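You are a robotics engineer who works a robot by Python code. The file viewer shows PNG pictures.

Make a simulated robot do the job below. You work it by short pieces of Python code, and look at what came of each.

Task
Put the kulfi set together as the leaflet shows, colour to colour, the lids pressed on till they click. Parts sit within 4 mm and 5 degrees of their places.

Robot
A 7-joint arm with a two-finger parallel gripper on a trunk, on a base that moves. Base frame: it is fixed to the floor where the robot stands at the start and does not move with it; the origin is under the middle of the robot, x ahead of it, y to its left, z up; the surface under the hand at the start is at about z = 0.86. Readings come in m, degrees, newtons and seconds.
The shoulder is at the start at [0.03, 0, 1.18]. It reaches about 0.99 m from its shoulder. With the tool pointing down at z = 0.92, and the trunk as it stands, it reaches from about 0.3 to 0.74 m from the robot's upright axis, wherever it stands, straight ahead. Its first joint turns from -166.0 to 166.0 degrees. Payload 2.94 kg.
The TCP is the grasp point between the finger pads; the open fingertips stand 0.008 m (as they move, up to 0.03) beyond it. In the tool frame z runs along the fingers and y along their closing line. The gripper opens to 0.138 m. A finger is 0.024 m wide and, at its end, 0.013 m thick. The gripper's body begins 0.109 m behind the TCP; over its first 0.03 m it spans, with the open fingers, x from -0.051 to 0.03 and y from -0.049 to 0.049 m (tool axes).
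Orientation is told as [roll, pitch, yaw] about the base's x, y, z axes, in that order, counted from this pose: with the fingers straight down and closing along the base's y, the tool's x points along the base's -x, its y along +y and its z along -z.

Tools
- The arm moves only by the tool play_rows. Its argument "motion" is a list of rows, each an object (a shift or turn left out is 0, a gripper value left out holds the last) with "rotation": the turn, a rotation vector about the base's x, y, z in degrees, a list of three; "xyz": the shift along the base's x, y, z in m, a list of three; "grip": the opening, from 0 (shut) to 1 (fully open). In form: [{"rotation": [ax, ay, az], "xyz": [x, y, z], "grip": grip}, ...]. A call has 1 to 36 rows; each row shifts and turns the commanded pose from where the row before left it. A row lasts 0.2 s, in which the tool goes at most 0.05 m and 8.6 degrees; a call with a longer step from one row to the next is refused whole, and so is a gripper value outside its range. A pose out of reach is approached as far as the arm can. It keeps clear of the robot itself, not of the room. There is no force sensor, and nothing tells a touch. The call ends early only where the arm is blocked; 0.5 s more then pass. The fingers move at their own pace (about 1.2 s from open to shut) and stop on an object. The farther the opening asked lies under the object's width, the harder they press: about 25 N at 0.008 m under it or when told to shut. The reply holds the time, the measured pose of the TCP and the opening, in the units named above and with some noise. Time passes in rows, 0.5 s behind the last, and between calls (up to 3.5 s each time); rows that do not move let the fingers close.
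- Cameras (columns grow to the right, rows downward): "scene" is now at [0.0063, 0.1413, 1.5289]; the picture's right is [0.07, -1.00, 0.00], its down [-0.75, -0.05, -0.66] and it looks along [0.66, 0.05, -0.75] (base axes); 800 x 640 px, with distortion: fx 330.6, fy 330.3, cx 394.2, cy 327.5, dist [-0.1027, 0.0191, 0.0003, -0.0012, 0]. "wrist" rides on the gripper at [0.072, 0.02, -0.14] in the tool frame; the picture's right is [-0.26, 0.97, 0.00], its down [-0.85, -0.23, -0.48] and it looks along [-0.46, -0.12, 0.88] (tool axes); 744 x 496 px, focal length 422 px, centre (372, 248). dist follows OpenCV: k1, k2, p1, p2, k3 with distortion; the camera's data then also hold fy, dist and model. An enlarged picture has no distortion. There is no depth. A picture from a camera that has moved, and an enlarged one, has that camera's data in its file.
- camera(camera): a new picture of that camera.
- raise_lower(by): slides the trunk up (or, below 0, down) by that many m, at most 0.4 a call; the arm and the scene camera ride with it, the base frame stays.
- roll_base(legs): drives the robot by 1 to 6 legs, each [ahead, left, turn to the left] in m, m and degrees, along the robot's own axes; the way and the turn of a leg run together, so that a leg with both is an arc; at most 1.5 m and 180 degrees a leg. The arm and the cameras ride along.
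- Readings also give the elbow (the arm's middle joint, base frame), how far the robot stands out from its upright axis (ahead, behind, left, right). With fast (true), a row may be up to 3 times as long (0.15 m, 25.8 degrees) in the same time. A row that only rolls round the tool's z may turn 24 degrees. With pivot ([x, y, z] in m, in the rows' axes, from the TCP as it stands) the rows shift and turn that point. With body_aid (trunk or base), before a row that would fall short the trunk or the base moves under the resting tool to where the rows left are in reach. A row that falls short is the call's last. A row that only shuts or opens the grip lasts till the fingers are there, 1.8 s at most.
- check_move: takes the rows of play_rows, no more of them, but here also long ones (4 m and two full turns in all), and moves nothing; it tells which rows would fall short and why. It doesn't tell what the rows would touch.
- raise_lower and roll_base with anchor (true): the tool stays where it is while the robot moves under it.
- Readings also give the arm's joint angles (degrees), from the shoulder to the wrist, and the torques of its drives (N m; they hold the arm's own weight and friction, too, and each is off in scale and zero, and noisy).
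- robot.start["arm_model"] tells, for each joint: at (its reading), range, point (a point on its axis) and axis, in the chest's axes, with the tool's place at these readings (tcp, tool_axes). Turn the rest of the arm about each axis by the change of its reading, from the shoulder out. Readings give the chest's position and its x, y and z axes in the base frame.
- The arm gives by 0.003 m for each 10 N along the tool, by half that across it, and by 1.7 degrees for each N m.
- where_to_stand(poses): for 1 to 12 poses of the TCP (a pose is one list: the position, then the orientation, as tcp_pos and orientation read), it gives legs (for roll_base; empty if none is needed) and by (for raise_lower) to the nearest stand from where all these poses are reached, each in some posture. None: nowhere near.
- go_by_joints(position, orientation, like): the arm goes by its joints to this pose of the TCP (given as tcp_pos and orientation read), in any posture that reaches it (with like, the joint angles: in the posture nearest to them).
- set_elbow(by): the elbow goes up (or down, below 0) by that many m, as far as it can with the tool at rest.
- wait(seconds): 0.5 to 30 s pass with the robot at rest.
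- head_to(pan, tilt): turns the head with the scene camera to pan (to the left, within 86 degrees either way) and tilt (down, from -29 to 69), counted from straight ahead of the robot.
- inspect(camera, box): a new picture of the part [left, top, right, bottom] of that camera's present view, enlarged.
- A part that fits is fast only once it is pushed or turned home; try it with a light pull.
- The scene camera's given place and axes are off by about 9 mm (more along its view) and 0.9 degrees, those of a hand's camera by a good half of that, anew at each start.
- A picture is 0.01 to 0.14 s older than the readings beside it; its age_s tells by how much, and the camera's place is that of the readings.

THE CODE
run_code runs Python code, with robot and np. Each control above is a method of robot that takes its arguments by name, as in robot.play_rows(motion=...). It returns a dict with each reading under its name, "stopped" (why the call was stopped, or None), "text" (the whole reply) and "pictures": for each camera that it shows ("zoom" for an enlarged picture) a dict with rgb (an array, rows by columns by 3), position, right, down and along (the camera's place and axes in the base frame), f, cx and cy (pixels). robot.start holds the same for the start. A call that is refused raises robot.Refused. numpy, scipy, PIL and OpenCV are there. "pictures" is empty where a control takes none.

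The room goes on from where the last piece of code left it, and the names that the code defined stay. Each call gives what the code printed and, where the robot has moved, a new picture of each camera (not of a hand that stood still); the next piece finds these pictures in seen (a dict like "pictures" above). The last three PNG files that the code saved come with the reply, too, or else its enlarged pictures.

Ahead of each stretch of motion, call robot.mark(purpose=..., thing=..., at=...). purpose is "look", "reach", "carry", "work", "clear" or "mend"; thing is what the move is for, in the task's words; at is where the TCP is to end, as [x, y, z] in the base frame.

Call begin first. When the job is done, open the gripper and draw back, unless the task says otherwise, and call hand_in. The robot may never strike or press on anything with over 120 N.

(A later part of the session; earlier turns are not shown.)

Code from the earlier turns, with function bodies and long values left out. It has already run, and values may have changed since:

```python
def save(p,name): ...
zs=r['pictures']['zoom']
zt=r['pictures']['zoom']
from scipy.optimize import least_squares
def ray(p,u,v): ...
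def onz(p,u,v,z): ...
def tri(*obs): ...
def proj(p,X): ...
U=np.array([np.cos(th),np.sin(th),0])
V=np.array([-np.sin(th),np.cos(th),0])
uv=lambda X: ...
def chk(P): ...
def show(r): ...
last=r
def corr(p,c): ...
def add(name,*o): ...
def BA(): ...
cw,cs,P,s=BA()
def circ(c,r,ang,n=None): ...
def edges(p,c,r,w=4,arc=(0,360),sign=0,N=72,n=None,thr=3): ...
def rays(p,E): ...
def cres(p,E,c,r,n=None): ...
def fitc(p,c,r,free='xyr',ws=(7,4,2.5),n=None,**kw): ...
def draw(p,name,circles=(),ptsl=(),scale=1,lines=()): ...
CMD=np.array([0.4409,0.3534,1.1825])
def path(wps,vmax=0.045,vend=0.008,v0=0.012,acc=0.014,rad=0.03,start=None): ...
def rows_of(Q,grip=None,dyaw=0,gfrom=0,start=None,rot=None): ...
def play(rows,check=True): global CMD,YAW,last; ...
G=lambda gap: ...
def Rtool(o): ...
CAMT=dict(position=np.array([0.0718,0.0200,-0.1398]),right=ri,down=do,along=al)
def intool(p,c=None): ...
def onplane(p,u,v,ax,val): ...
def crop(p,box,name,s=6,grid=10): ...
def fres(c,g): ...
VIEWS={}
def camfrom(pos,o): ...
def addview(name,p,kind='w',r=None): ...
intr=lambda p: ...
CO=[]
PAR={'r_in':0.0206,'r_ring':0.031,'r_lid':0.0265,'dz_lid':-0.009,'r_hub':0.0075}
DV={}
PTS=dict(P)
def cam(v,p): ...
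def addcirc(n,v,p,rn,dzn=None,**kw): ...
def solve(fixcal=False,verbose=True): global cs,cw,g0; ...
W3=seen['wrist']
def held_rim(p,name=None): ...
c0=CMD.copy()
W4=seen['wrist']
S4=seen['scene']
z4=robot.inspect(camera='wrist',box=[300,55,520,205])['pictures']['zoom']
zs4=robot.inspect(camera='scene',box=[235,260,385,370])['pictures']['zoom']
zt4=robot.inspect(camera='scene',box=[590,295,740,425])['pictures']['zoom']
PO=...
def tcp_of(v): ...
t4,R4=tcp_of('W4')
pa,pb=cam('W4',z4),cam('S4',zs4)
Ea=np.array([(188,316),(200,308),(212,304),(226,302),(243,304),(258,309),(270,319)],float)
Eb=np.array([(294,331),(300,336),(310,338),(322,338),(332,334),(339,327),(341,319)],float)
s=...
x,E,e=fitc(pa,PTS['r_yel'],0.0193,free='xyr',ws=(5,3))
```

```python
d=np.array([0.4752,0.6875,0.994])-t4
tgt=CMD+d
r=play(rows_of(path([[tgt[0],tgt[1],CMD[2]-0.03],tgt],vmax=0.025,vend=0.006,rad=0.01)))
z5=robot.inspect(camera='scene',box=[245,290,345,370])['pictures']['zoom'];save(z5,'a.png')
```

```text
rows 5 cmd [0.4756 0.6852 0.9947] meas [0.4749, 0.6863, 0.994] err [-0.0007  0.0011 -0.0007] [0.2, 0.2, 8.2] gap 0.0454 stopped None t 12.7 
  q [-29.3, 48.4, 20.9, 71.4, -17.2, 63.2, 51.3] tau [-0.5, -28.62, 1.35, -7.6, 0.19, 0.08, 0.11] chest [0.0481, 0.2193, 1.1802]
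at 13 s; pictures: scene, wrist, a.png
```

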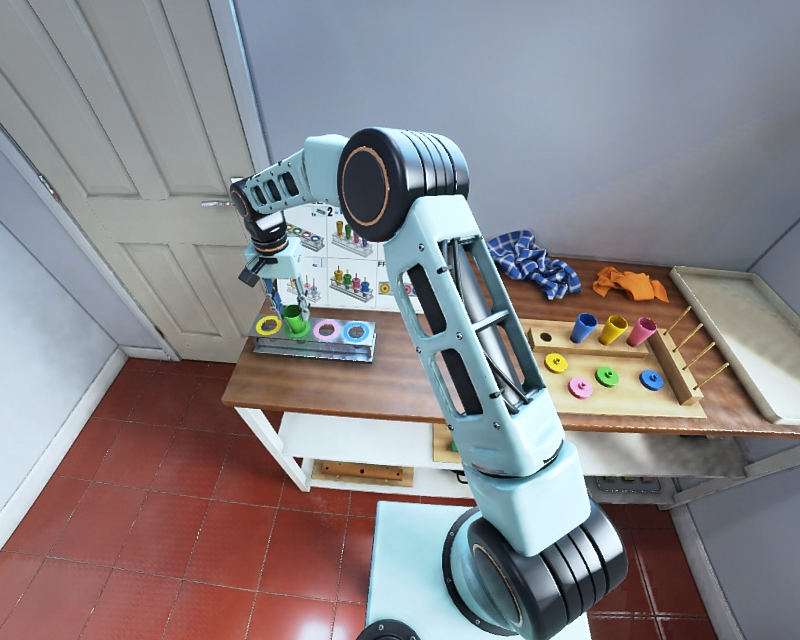

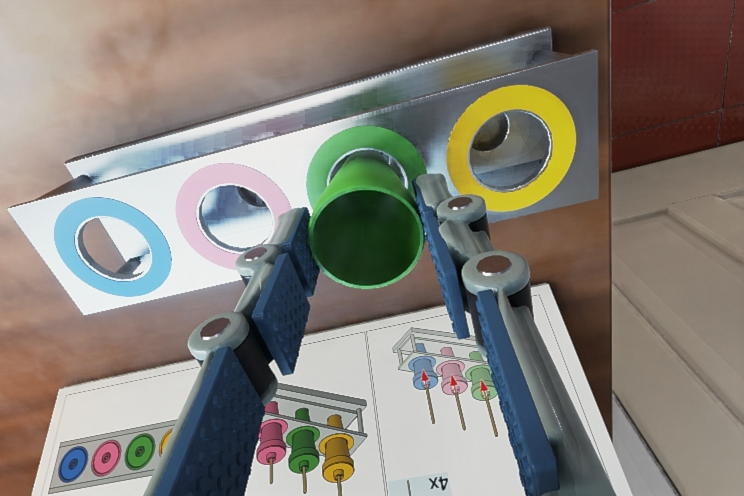

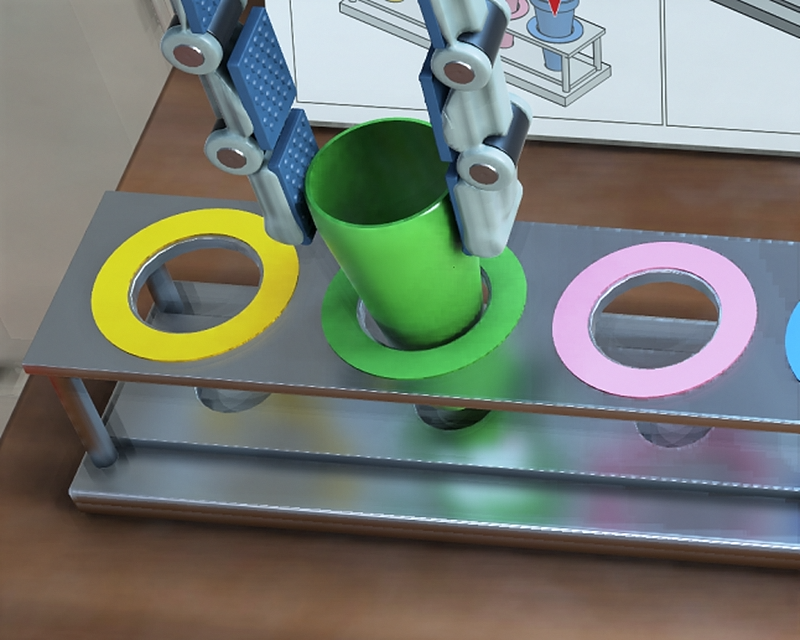

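```python
def locate(v):
    k,d,w=VIEWS[v]
    def res(x):
        cm=corr(corr(d,x),cw if k=='w' else cs);out=[]
        for n,v_,I,u_,vv in PO:
            if v_==v:out.append((proj({**cm,**I},PTS[n])[0]-[u_,vv])/I['f']/0.0012)
        for n,v_,I,E,rn,dzn in CO:
            if v_==v:
                c=PTS[n]+[0,0,PAR[dzn] if dzn else 0];out.append(cres({**cm,**I},E,c,PAR[rn])/np.linalg.norm(c-cm['position'])/0.0006)
        return np.concatenate(out+[x[:3]/0.0008*w,x[3:]/0.002*w])
    s=least_squares(res,np.zeros(6),loss='soft_l1',x_scale=0.002);DV[v]=s.x
    t,R=tcp_of(v);print('located',v,t,'t-CMD',t-CMD,'axis',R[:,2],'rms %.2f'%np.sqrt(np.mean(s.fun**2)));return t,R
W5=seen['wrist'];addview('W5',W5,r=last)
for k in ['r_blue','r_pink','r_green','r_yel']:addcirc(k,'W5',W5,'r_ring')
t5,R5=locate('W5');x=held_rim(W5);print('rim-ring',t5+R5@x[:3]-PTS['r_green'])
```

```text
r_blue W5 [0.4932 0.5437 0.927  0.0311] e 0.00011 72
  r_pink W5 [0.4843 0.6151 0.9268 0.0312] e 0.00009 54
  r_green W5 [0.4754 0.6867 0.9266 0.0312] e 0.00011 39
  r_yel W5 [0.466  0.7583 0.9267 0.0312] e 0.00006 60
located W5 [0.4757 0.6867 0.9932] t-CMD [ 0.0001  0.0015 -0.0015] axis [-0.0065 -0.0008 -1.    ] rms 1.10
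rim in tool [0.0001 0.0003 0.0078 0.0207] 8.573443864509298e-05 72
rim-ring [-0.0001  0.0005  0.0588]
at 13 s; pictures: none, as the robot has not moved
```

```python
r=play(rows_of(path([CMD+[0,-0.0002,-0.0152]],vmax=0.007,v0=0.007,vend=0.003,acc=0.003)))
p=robot.camera(camera='wrist')['pictures']['wrist'];held_rim(p)
robot.mark(purpose='clear',thing='green mould',at=[0.4757,0.6865,0.978])
r=play([{'grip':G(0.060)}])
```

```text
rows 3 cmd [0.4756 0.685  0.9795] meas [0.4745, 0.685, 0.9827] err [-0.0011 -0.      0.0032] [0.2, 0.1, 8.2] gap 0.0454 stopped None t 13.6 
  q [-29.4, 49.3, 20.6, 71.9, -17.4, 61.8, 51.5] tau [-0.54, -22.45, 0.98, -6.1, 0.26, -0.16, 0.04] chest [0.0478, 0.218, 1.1801]
rim in tool [0.     0.0003 0.0079 0.0207] 7.731589705720077e-05 72
rows 1 cmd [0.4756 0.685  0.9795] meas [0.4756, 0.6869, 0.9782] err [ 0.      0.0019 -0.0013] [0.2, 0.1, 8.2] gap 0.0596 stopped None t 14.2 
  q [-29.4, 49.4, 20.5, 72.2, -17.5, 61.4, 51.6] tau [-0.64, -28.39, 1.15, -7.4, 0.12, -0.03, 0.14] chest [0.0483, 0.2185, 1.1799]
at 14 s; pictures: scene, wrist
```

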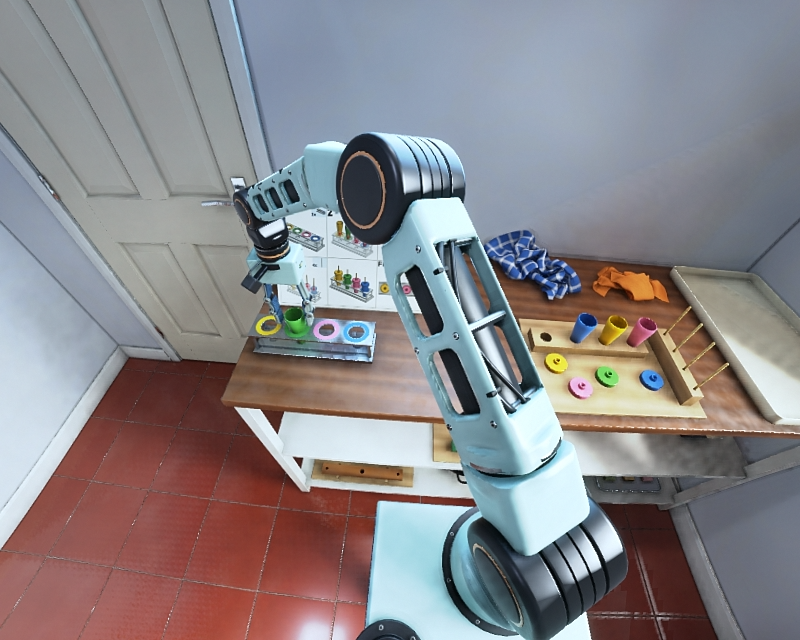

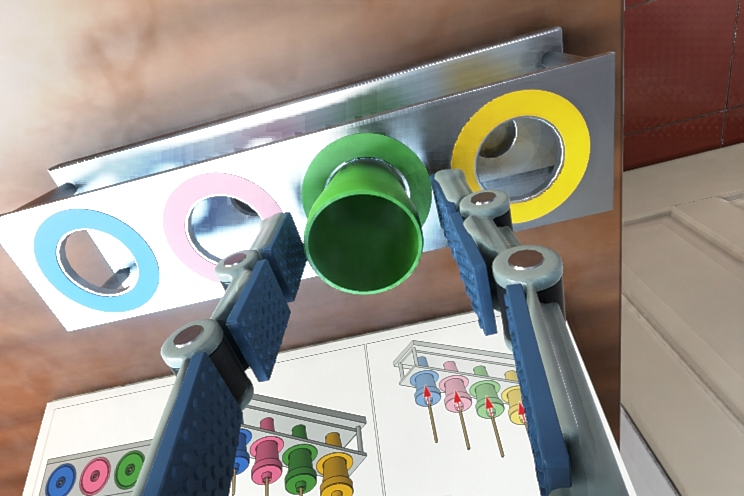

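```python
W6=seen['wrist'];addview('W6',W6,r=last)
for k in ['r_blue','r_pink','r_green','r_yel']:addcirc(k,'W6',W6,'r_ring')
t6,R6=locate('W6')
x,E,e=fitc(cam('W6',W6),np.r_[PTS['r_green'][:2],0.974],PAR['r_in'],free='xyz',sign=1,ws=(9,5,2.5));print(x,e,x[:3]-PTS['r_green'])
z6=robot.inspect(camera='scene',box=[260,300,340,364])['pictures']['zoom'];save(z6,'a.png')
z6w=robot.inspect(camera='wrist',box=[440,80,600,230])['pictures']['zoom'];save(z6w,'b.png')
```

```text
r_blue W6 [0.4937 0.545  0.927  0.0309] e 0.00013 72
  r_pink W6 [0.4847 0.6161 0.9268 0.0309] e 0.00015 49
  r_green W6 [0.4757 0.6873 0.9266 0.0309] e 0.00010 42
  r_yel W6 [0.4667 0.7585 0.9267 0.0312] e 0.00006 54
located W6 [0.4757 0.6867 0.9782] t-CMD [ 0.0002  0.0016 -0.0012] axis [-0.0059 -0.0003 -1.    ] rms 1.19
[0.4756 0.6859 0.9744 0.0207] 4.218605543751183e-05 [-0.0001 -0.0006  0.0478]
at 14 s; pictures: a.png, b.png
```

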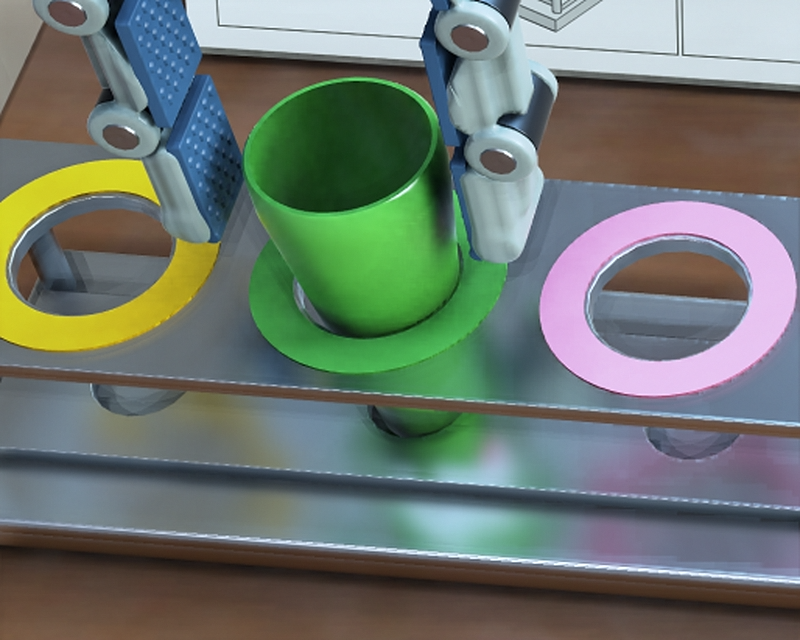

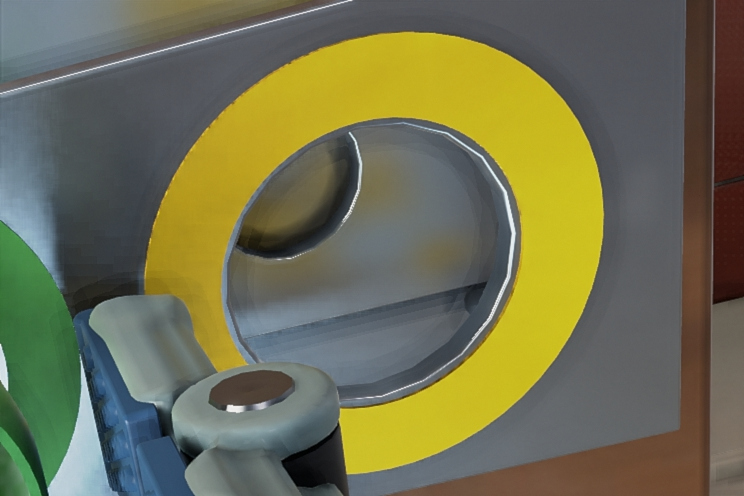

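```python
PTS['s_green']=x[:3].copy()
OFF=np.array([0.0,0.0017,-0.0010])   # true - commanded
def goto_mould(k,name):
    g=np.r_[PTS[k][:2],0.978];c=g-OFF
    robot.mark(purpose='reach',thing=name,at=g.round(4).tolist())
    Q=path([np.r_[CMD[:2],1.055],np.r_[c[:2],1.055],c],rad=0.042,vend=0.006,acc=0.012)
    return play(rows_of(Q)+[{'grip':G(0.036)}])
r=goto_mould('m_blue','blue mould')
```

```text
rows 23 cmd [0.6193 0.0023 0.979 ] meas [0.6185, 0.0039, 0.9774] err [-0.0008  0.0016 -0.0016] [0.2, 0.2, 8.2] gap 0.0455 stopped None t 19.6 
  q [38.5, 44.5, 12.9, 80.0, -10.7, 56.9, -23.3] tau [-0.9, -26.62, 0.89, -7.66, 0.14, 0.08, 0.08] chest [0.0485, 0.2182, 1.1799]
at 20 s; pictures: scene, wrist
```

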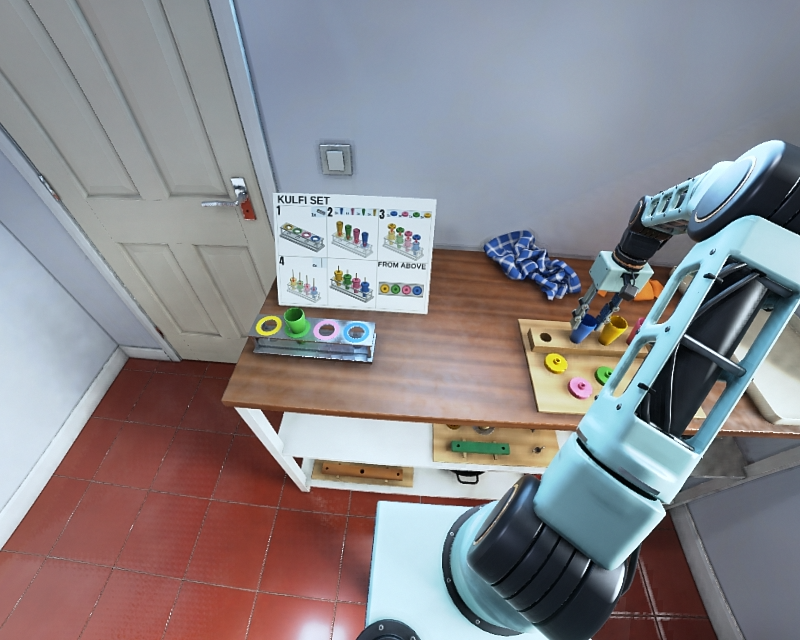

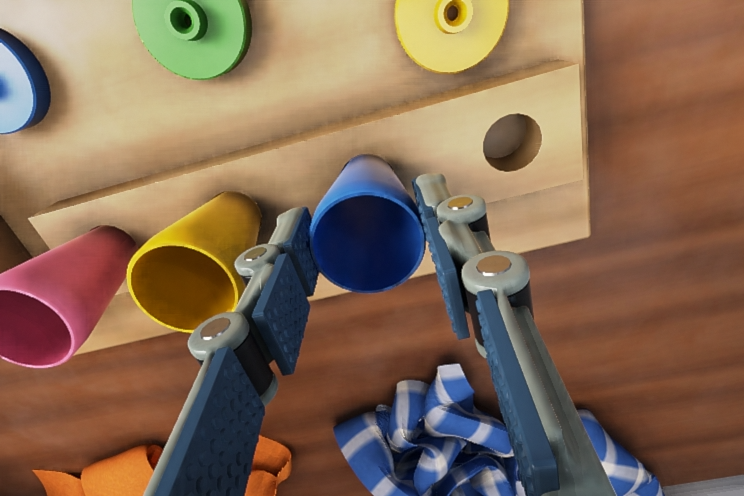

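```python
W7=seen['wrist'];addview('W7',W7,r=last)
for k in ['m_yel','m_pink']:addcirc(k,'W7',W7,'r_in',sign=1)
PO+=[('l_yel','W7',intr(W7),453,14),('l_green','W7',intr(W7),181,20)]
locate('W7');xr=held_rim(W7)
def tip_of(p,zr):
    t=intool(p);x,E,e=fitc(t,[0,0,zr+0.1005],0.0109,free='xy',arc=(-50,80),ws=(6,3,2),N=30);print('tip in tool',x,e,len(E));return x
tip_of(W4,0.008)
def carry_mould(ring,name,zt=1.075):
    g=np.r_[PTS[ring][:2],0.982];robot.mark(purpose='carry',thing=name,at=g.round(4).tolist());c=g-OFF
    return play(rows_of(path([np.r_[CMD[:2],zt],np.r_[c[:2],zt],np.r_[c[:2],1.055]],rad=[0.055,0.03])))
r=carry_mould('r_blue','blue mould')
```

```text
m_yel W7 [ 0.6308 -0.0727  0.9699  0.0208] e 0.00003 60
  m_pink W7 [ 0.6421 -0.1501  0.9694  0.0207] e 0.00002 43
located W7 [0.6174 0.0041 0.9776] t-CMD [-0.0019  0.0018 -0.0014] axis [-0.0057  0.0025 -1.    ] rms 0.92
rim in tool [-0.0015  0.0002  0.0063  0.0207] 8.648553921710052e-05 66
tip in tool [-0.0008 -0.0018  0.1085  0.0109] 7.906739807571946e-05 30
rows 18 cmd [0.4939 0.5419 1.055 ] meas [0.4935, 0.5437, 1.0544] err [-0.0004  0.0018 -0.0006] [0.2, 0.1, 8.2] gap 0.0455 stopped None t 23.6 
  q [-11.8, 31.3, 24.4, 91.6, -14.1, 60.3, 40.0] tau [-0.41, -23.0, 1.07, -7.58, 0.28, -0.03, 0.03] chest [0.0485, 0.2182, 1.1795]
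at 24 s; pictures: scene, wrist
```

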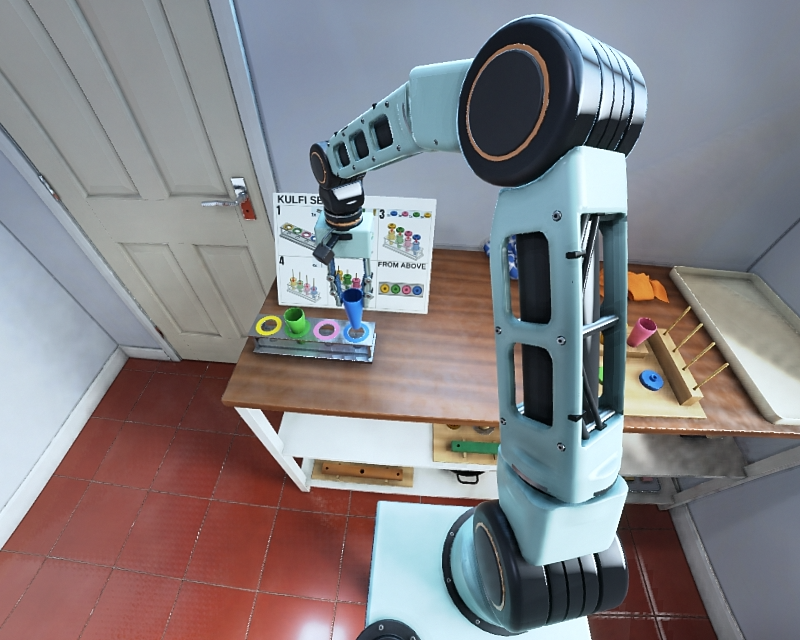

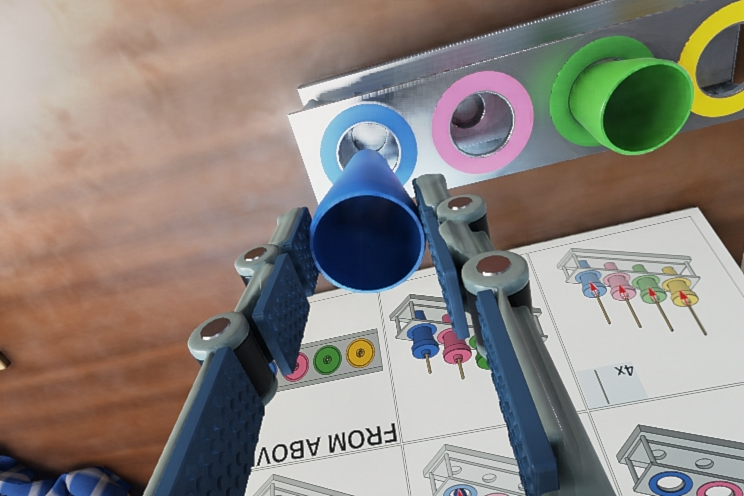

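```python
NV=[8]
def newview():
    n='W%d'%NV[0];NV[0]+=1;p=seen['wrist'];addview(n,p,r=last);return n,p
def mould_aim(ring,rings,rims=()):
    n,p=newview()
    for k in rings:addcirc(k,n,p,'r_ring')
    for k in rims:addcirc(k,n,p,'r_in',sign=1)
    t,R=locate(n);xr=held_rim(p);xt=tip_of(p,xr[2])
    rim=t+R@xr[:3];tip=t+R@xt[:3];print('rim-ring',rim-PTS[ring],'tip-ring',tip-PTS[ring])
    d=PTS[ring]-(0.7*tip+0.3*rim);d[2]=0.9742-rim[2];print('shift',d);return d
d=mould_aim('r_blue',['r_blue','r_pink'],['s_green'])
```

```text
r_blue W8 [0.4935 0.5439 0.927  0.0308] e 0.00006 51
  r_pink W8 [0.4844 0.6153 0.9268 0.031 ] e 0.00007 63
  s_green W8 [0.4753 0.685  0.9744 0.0207] e 0.00003 69
located W8 [0.4932 0.5438 1.0557] t-CMD [-0.0007  0.0018  0.0007] axis [-0.0026 -0.0002 -1.    ] rms 1.58
rim in tool [-0.0016  0.0002  0.0068  0.0207] 4.6724302546596874e-05 72
tip in tool [-0.0023 -0.0011  0.1073  0.0109] 7.311331633448864e-05 30
rim-ring [0.0009 0.0005 0.1219] tip-ring [ 0.0015 -0.0006  0.0214]
shift [-0.0013  0.0003 -0.0747]
at 24 s; pictures: none, as the robot has not moved
```

```python
def seat_mould(d,name):
    tgt=CMD+d
    r=play(rows_of(path([[tgt[0],tgt[1],CMD[2]-0.02],tgt],vmax=0.02,vend=0.003,acc=0.005,rad=0.008)))
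    p=robot.camera(camera='wrist')['pictures']['wrist'];x=held_rim(p)
    e=r['tcp_pos'][2]-CMD[2]
    if r['stopped'] is None and e<0.002:
        robot.mark(purpose='clear',thing=name,at=r['tcp_pos'])
        play([{'grip':G(0.060)}])
    else: print('HOLDING, not seated?',e)
seat_mould(d,'blue mould')
```

```text
rows 7 cmd [0.4925 0.5422 0.9803] meas [0.492, 0.5422, 0.9801] err [-0.0005  0.     -0.0002] [0.2, 0.1, 8.2] gap 0.0455 stopped None t 25.2 
  q [-13.6, 37.1, 21.9, 95.3, -16.6, 51.0, 41.9] tau [-0.52, -20.82, 0.72, -6.39, 0.14, -0.18, 0.06] chest [0.0482, 0.2179, 1.1796]
rim in tool [-0.0016  0.0002  0.0067  0.0207] 3.976148957408193e-05 72
rows 1 cmd [0.4925 0.5422 0.9803] meas [0.4929, 0.5446, 0.979] err [ 0.0004  0.0024 -0.0013] [0.2, 0.1, 8.2] gap 0.0596 stopped None t 25.8 
  q [-13.6, 37.2, 21.8, 95.4, -16.7, 50.7, 42.0] tau [-0.83, -23.99, 1.19, -6.77, 0.12, 0.01, 0.09] chest [0.0484, 0.2181, 1.1794]
at 26 s; pictures: scene, wrist
```

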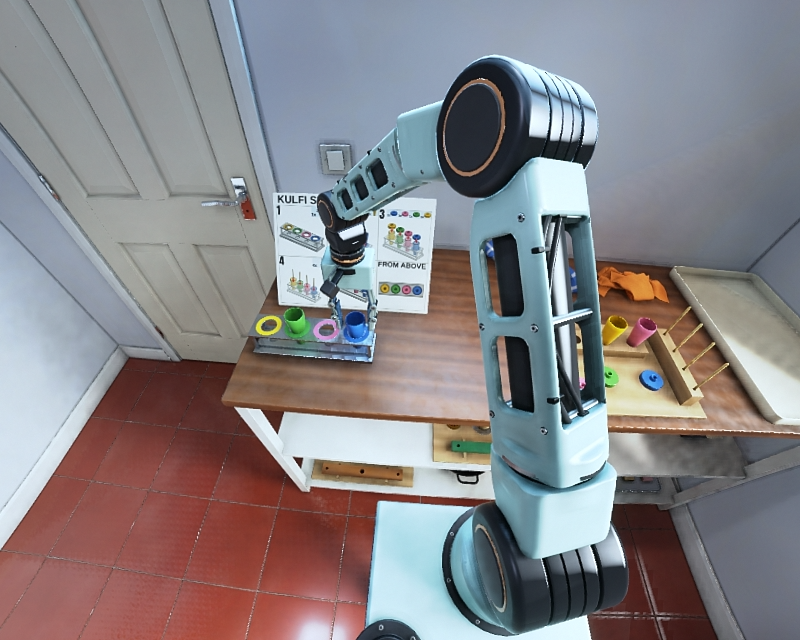

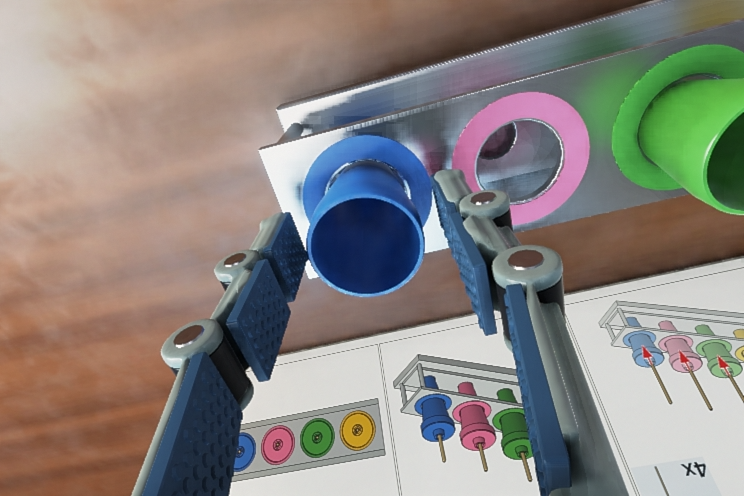

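```python
def after_mould(col,rings):
    n,p=newview()
    for k in rings:addcirc(k,n,p,'r_ring')
    locate(n)
    x,E,e=fitc(cam(n,p),np.r_[PTS['r_'+col][:2],0.974],PAR['r_in'],free='xyz',sign=1,ws=(9,5,2.5));print(col,x,e,x[:3]-PTS['r_'+col])
    PTS['s_'+col]=x[:3].copy();addcirc('s_'+col,n,p,'r_in',sign=1);return x
addcirc('s_green','W6',W6,'r_in',sign=1)
x=after_mould('blue',['r_blue','r_pink'])
if abs(x[2]-0.974)<0.002:
    OFF=np.array([-0.0008,0.0017,-0.0012])
    r=goto_mould('m_yel','yellow mould')
```

```text
s_green W6 [0.4756 0.6859 0.9744 0.0207] e 0.00004 72
  r_blue W9 [0.4939 0.5455 0.927  0.0309] e 0.00007 45
  r_pink W9 [0.485  0.6169 0.9268 0.0313] e 0.00008 55
located W9 [0.4928 0.5439 0.9789] t-CMD [ 0.0003  0.0017 -0.0014] axis [-0.0041 -0.0044 -1.    ] rms 1.70
blue [0.4944 0.5436 0.9744 0.0207] 4.19171334382247e-05 [0.0005 0.     0.0474]
  s_blue W9 [0.4944 0.5436 0.9744 0.0207] e 0.00004 72
rows 21 cmd [ 0.6312 -0.0749  0.9792] meas [0.6299, -0.0732, 0.9779] err [-0.0013  0.0017 -0.0013] [0.2, 0.2, 8.2] gap 0.0454 stopped None t 30.9 
  q [42.9, 51.6, 12.2, 66.0, -10.6, 63.6, -30.6] tau [-0.74, -29.37, 0.57, -8.2, 0.14, 0.05, 0.05] chest [0.0488, 0.2197, 1.1791]
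at 31 s; pictures: scene, wrist
```

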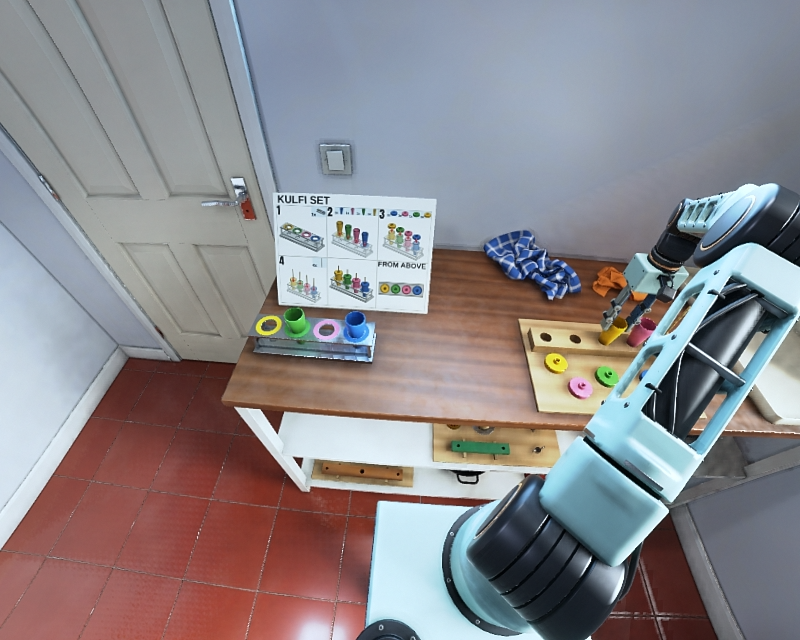

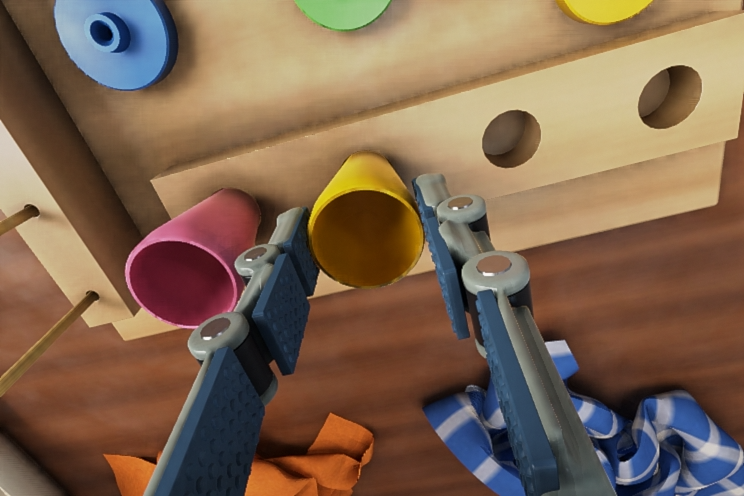

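```python
n,p=newview()
addcirc('m_pink',n,p,'r_in',sign=1)
PTS['l_blue']=np.array([0.546,-0.1877,0.8908])
PO+=[('l_blue',n,intr(p),101,32.5),('l_blue','S0',intr(zt),491,384),('l_blue','S4',intr(zt4),322,389)]
locate(n);held_rim(p)
def carry_mould(ring,name,zt=1.11):
    g=np.r_[PTS[ring][:2],0.982];robot.mark(purpose='carry',thing=name,at=g.round(4).tolist());c=g-OFF
    return play(rows_of(path([np.r_[CMD[:2],1.075],np.r_[c[:2]-0.25*V[:2]+0.02*U[:2],zt],np.r_[c[:2],zt],np.r_[c[:2],1.055]],rad=[0.055,0.1,0.035])))
r=carry_mould('r_yel','yellow mould')
```

```text
m_pink W10 [ 0.6418 -0.1503  0.9694  0.0208] e 0.00002 62
located W10 [ 0.6309 -0.0735  0.9776] t-CMD [-0.0003  0.0014 -0.0016] axis [-0.0037  0.0051 -1.    ] rms 0.81
rim in tool [0.0017 0.0008 0.003  0.0207] 0.00018880855680890318 61
rows 25 cmd [0.4671 0.7563 1.055 ] meas [0.4665, 0.7573, 1.0551] err [-0.0006  0.001   0.0001] [0.1, 0.2, 8.2] gap 0.0454 stopped None t 36.3 
  q [-36.2, 55.5, 24.0, 47.9, -19.7, 79.7, 53.9] tau [-0.59, -30.05, 1.03, -8.35, 0.18, -0.02, 0.07] chest [0.0488, 0.2197, 1.1788]
at 36 s; pictures: scene, wrist
```

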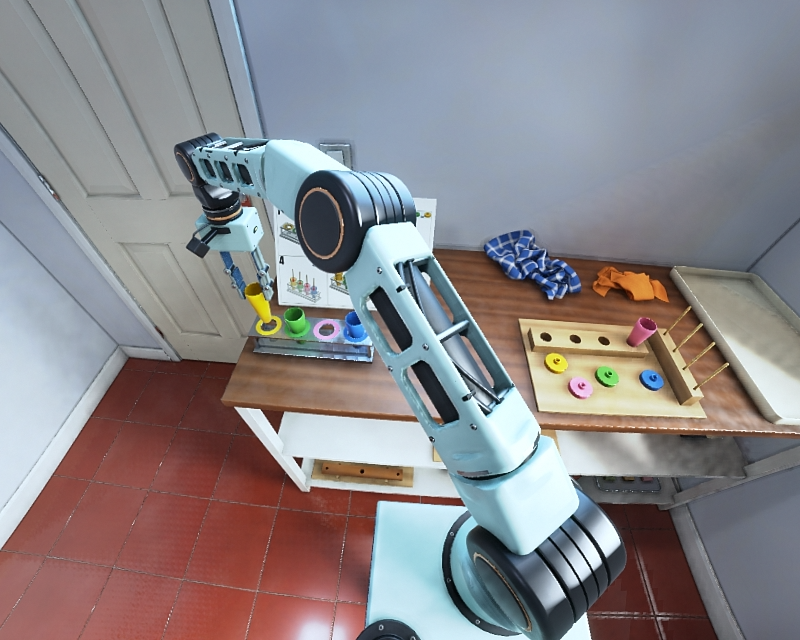

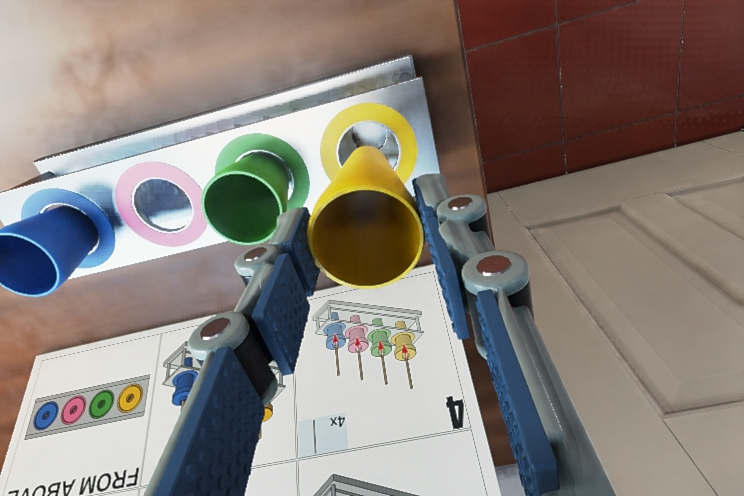

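```python
def held_rim(p,name=None):
    t=intool(p);best=None
    for x0 in ([0,0,0.008],[-0.001,0,0.007],[0.001,0,0.008]):
        x,E,e=fitc(t,x0,PAR['r_in'],free='xyz',sign=1,ws=(3,2.5,2))
        if best is None or e/len(E)<best[2]/len(best[1]):best=(x,E,e)
    x,E,e=best;print('rim in tool',x,e,len(E))
    if name:draw(t,name,[x],[E],2)
    return x
d=mould_aim('r_yel',['r_yel','r_pink'],['s_green','s_blue'])
x=held_rim(seen['wrist'],'a.png')
```

```text
r_yel W11 [0.4659 0.758  0.9267 0.0308] e 0.00007 52
  r_pink W11 [0.4841 0.6152 0.9268 0.031 ] e 0.00019 55
  s_green W11 [0.4752 0.6862 0.9744 0.0207] e 0.00005 67
  s_blue W11 [0.494  0.5446 0.9744 0.0205] e 0.00004 45
located W11 [0.4663 0.7577 1.0553] t-CMD [-0.0008  0.0014  0.0003] axis [-0.0036  0.0033 -1.    ] rms 0.87
rim in tool [0.0002 0.0002 0.0075 0.0207] 5.07430731885479e-05 72
tip in tool [-0.0005 -0.0011  0.108   0.0109] 5.05981843882293e-05 30
rim-ring [-0.0002 -0.0001  0.1212] tip-ring [ 0.0003 -0.0009  0.0207]
shift [-0.0002  0.0007 -0.0737]
rim in tool [0.0002 0.0002 0.0075 0.0207] 5.07430731885479e-05 72
at 36 s; pictures: a.png
```

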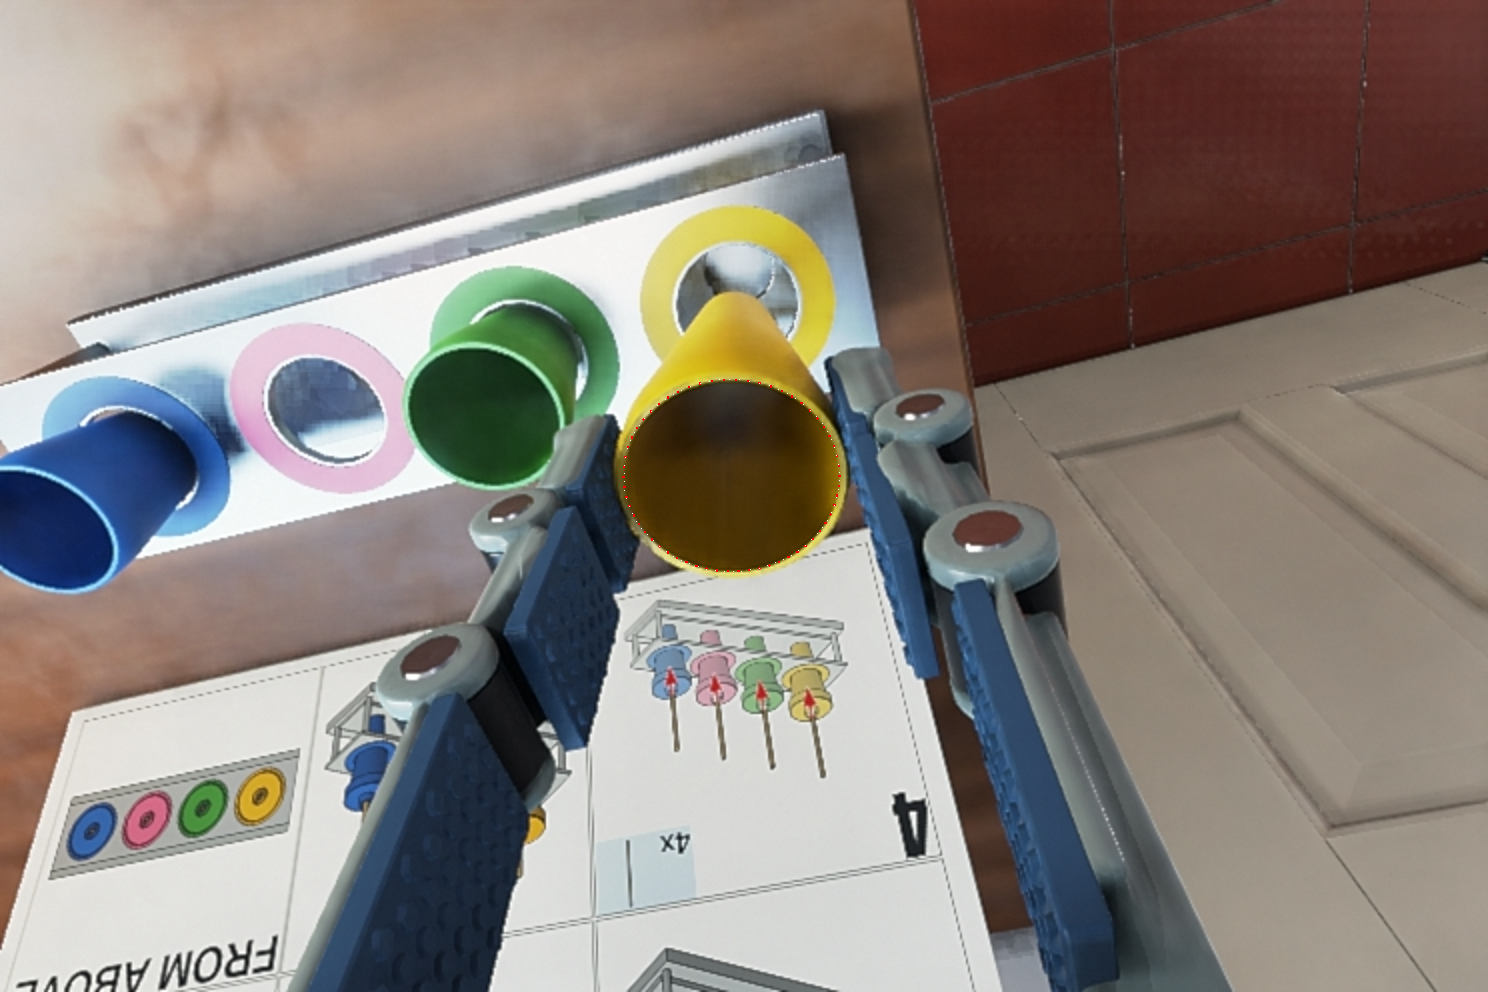

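```python
p=robot.camera(camera='wrist')['pictures']['wrist'];print(p['position'],p['age_s'],seen['wrist']['position'],seen['wrist']['age_s'])
q=cam('W11',p);print(fitc(q,PTS['s_green'],PAR['r_in'],free='xyz',sign=1)[0],fitc(cam('W11',seen['wrist']),PTS['s_green'],PAR['r_in'],free='xyz',sign=1)[0])
d[2]=-0.0727
seat_mould(d,'yellow mould')
```

```text
[0.3931 0.7675 1.1944] 0.101 [0.3931 0.7675 1.1944] 0.101
[0.4755 0.686  0.9747 0.0207] [0.4755 0.686  0.9747 0.0207]
rows 7 cmd [0.4669 0.757  0.9823] meas [0.4644, 0.7576, 0.9824] err [-0.0025  0.0006  0.0001] [0.2, 0.2, 8.2] gap 0.0454 stopped None t 38.2 
  q [-36.0, 58.9, 22.6, 53.4, -20.1, 70.9, 54.9] tau [-0.5, -31.07, 1.4, -7.96, 0.14, 0.0, 0.13] chest [0.0488, 0.2196, 1.1788]
rim in tool [0.0002 0.0002 0.0075 0.0207] 5.733369859616498e-05 68
rows 1 cmd [0.4669 0.757  0.9823] meas [0.4643, 0.7575, 0.9823] err [-0.0026  0.0005 -0.    ] [0.2, 0.2, 8.2] gap 0.0597 stopped None t 38.7 
  q [-36.0, 58.9, 22.6, 53.5, -20.1, 70.9, 54.9] tau [-0.84, -30.99, 1.49, -8.07, 0.18, 0.04, 0.08] chest [0.0488, 0.2197, 1.1788]
at 39 s; pictures: scene, wrist
```

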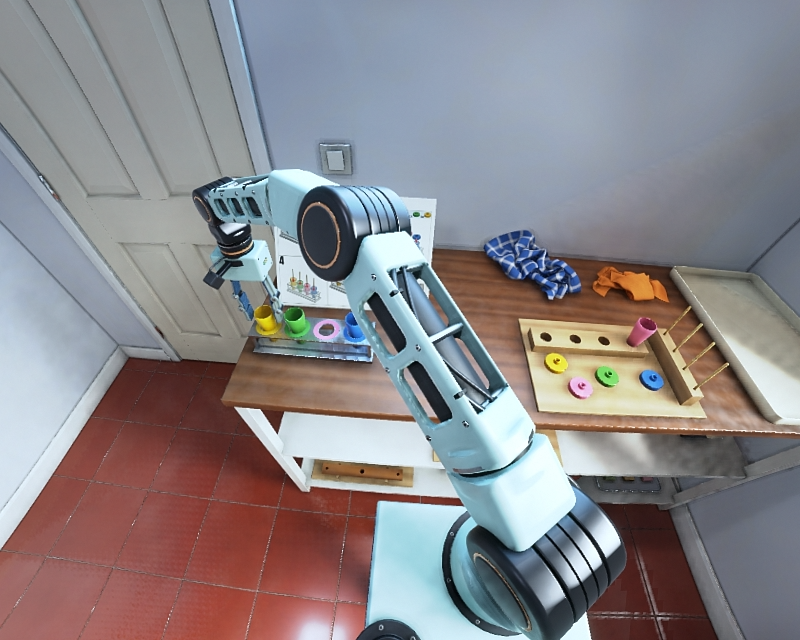

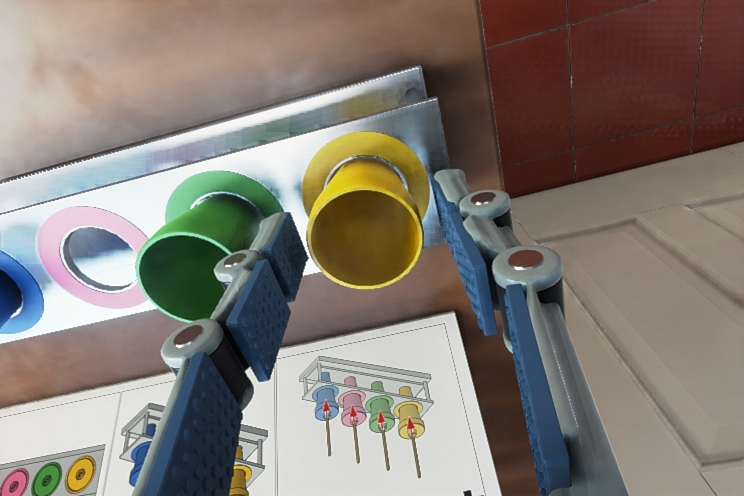

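```python
x=after_mould('yel',['r_yel','r_pink'])
if abs(x[2]-0.974)<0.002:
    OFF=np.array([-0.0008,0.0014,-0.001])
    r=goto_mould('m_pink','pink mould')
```

```text
r_yel W12 [0.4651 0.7576 0.9267 0.0309] e 0.00008 46
  r_pink W12 [0.4834 0.6149 0.9268 0.0312] e 0.00013 53
located W12 [0.4661 0.7585 0.9824] t-CMD [-0.0008  0.0015  0.0001] axis [-0.0051  0.0049 -1.    ] rms 1.20
yel [0.4659 0.7583 0.9748 0.0207] 2.1765896375300353e-05 [-0.0004  0.0003  0.0481]
  s_yel W12 [0.4659 0.7583 0.9748 0.0207] e 0.00002 72
rows 28 cmd [ 0.6426 -0.1521  0.979 ] meas [0.6409, -0.1492, 0.979] err [-0.0017  0.0029 -0.    ] [0.0, 0.1, 8.2] gap 0.0457 stopped None t 45.2 
  q [47.0, 61.6, 13.8, 46.8, -12.7, 72.8, -36.6] tau [-0.76, -30.95, 0.45, -8.07, 0.14, 0.09, 0.08] chest [0.0477, 0.2185, 1.1801]
at 45 s; pictures: scene, wrist
```

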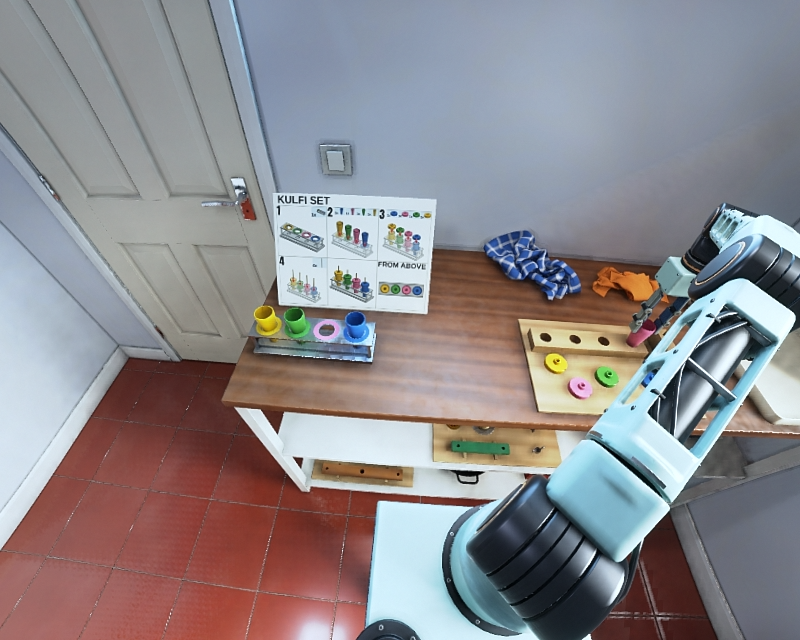

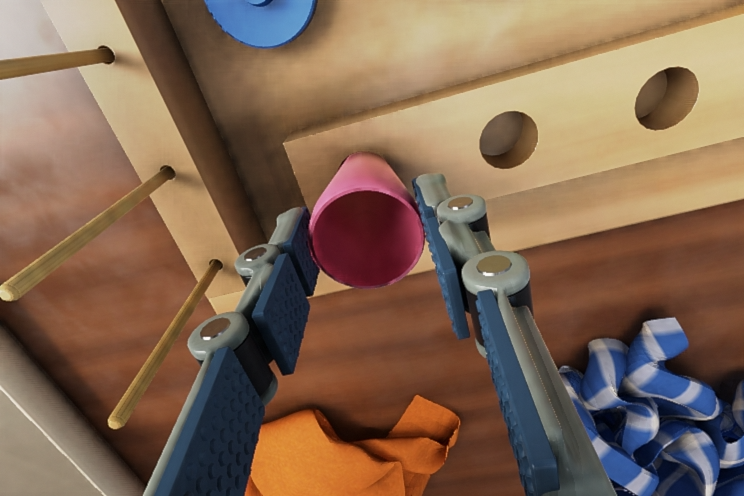

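```python
n,p=newview();Wst=(n,p);held_rim(p)
zst=robot.inspect(camera='wrist',box=[0,30,260,440])['pictures']['zoom']
r=carry_mould('r_pink','pink mould')
```

```text
rim in tool [-0.0003  0.0001  0.008   0.0207] 0.0002082946445956975 67
rows 23 cmd [0.4856 0.6136 1.055 ] meas [0.4845, 0.616, 1.0527] err [-0.0011  0.0024 -0.0023] [0.0, 0.1, 8.2] gap 0.0457 stopped None t 50.2 
  q [-17.9, 38.3, 27.8, 81.2, -18.6, 65.0, 48.4] tau [-0.8, -25.58, 1.53, -7.61, 0.06, -0.05, 0.06] chest [0.0481, 0.2185, 1.1805]
at 50 s; pictures: scene, wrist, 137_zoom.png
```

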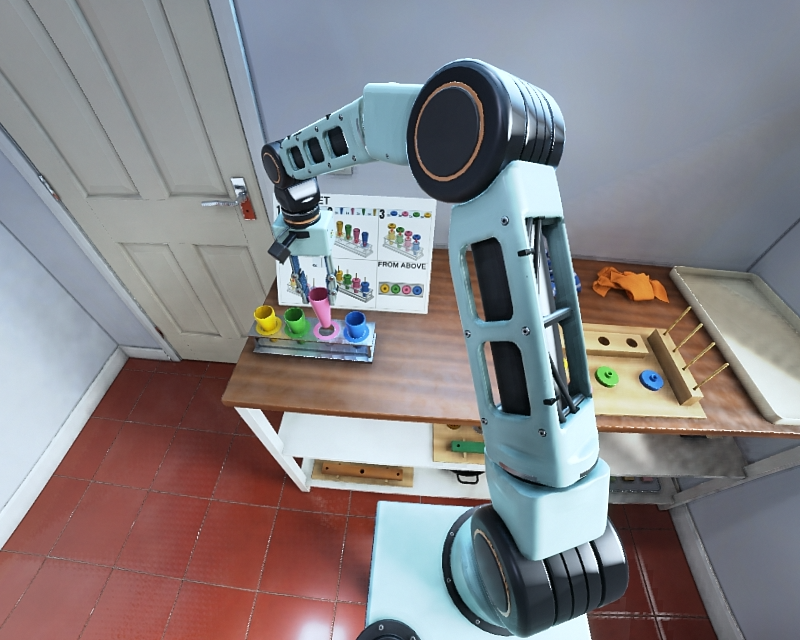

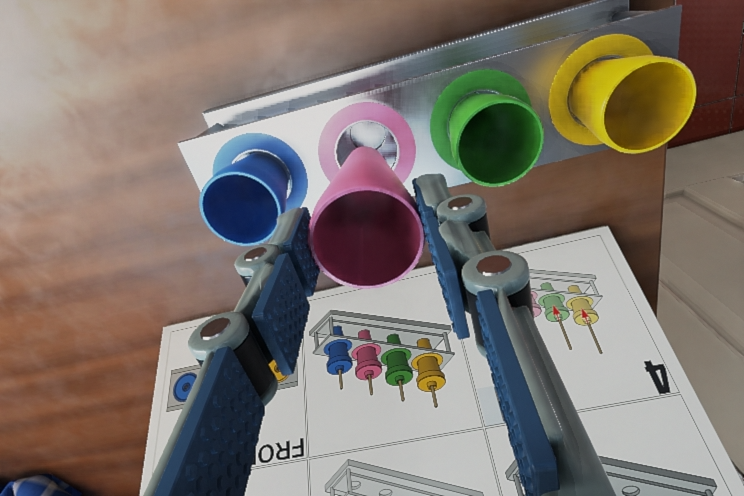

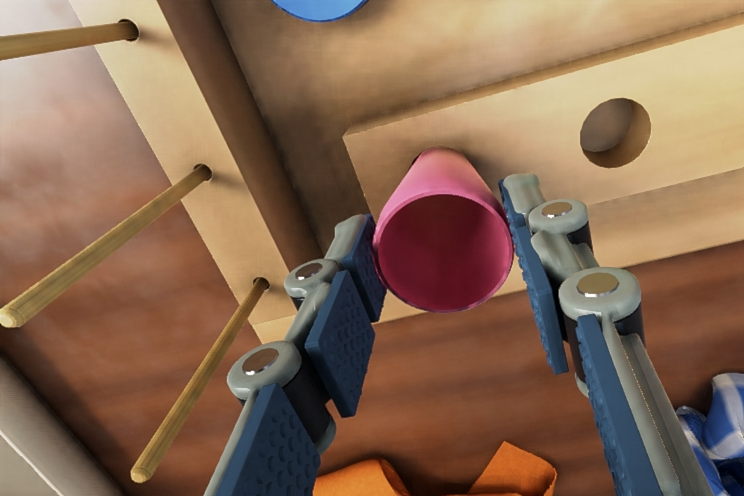

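```python
d=mould_aim('r_pink',['r_pink'],['s_green','s_blue','s_yel'])
```

```text
r_pink W14 [0.4834 0.6154 0.9268 0.0307] e 0.00009 47
  s_green W14 [0.4744 0.6853 0.9744 0.0206] e 0.00003 72
  s_blue W14 [0.4931 0.5444 0.9744 0.0205] e 0.00002 70
  s_yel W14 [0.465  0.7566 0.9748 0.0206] e 0.00004 71
located W14 [0.4848 0.6165 1.0546] t-CMD [-0.0008  0.0029 -0.0004] axis [-0.0011 -0.0001 -1.    ] rms 1.37
rim in tool [-0.0004  0.0003  0.0084  0.0207] 0.00010264885107131964 72
tip in tool [-0.0008 -0.0023  0.1089  0.0109] 6.250864365516928e-05 30
rim-ring [0.0003 0.0018 0.1195] tip-ring [ 0.001  -0.0007  0.019 ]
shift [-0.0008 -0.     -0.072 ]
at 50 s; pictures: none, as the robot has not moved
```

```python
d[1]=-0.0002;d[2]=-0.0718
seat_mould(d,'pink mould')
```

```text
rows 7 cmd [0.4848 0.6134 0.9832] meas [0.4834, 0.6155, 0.9835] err [-0.0014  0.0021  0.0003] [0.0, 0.1, 8.2] gap 0.0457 stopped None t 51.8 
  q [-19.2, 43.1, 25.4, 85.1, -20.5, 56.5, 49.8] tau [-0.99, -23.79, 1.51, -6.43, 0.09, -0.04, 0.09] chest [0.048, 0.2184, 1.1805]
rim in tool [-0.0004  0.0003  0.0083  0.0207] 9.870883850811134e-05 72
rows 1 cmd [0.4848 0.6134 0.9832] meas [0.4833, 0.6153, 0.983] err [-0.0015  0.0019 -0.0002] [0.0, 0.1, 8.2] gap 0.0594 stopped None t 52.6 
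  q [-19.2, 43.1, 25.4, 85.2, -20.6, 56.4, 49.9] tau [-0.64, -26.12, 1.39, -7.59, 0.21, 0.15, 0.04] chest [0.0481, 0.2185, 1.1805]
at 53 s; pictures: scene, wrist
```

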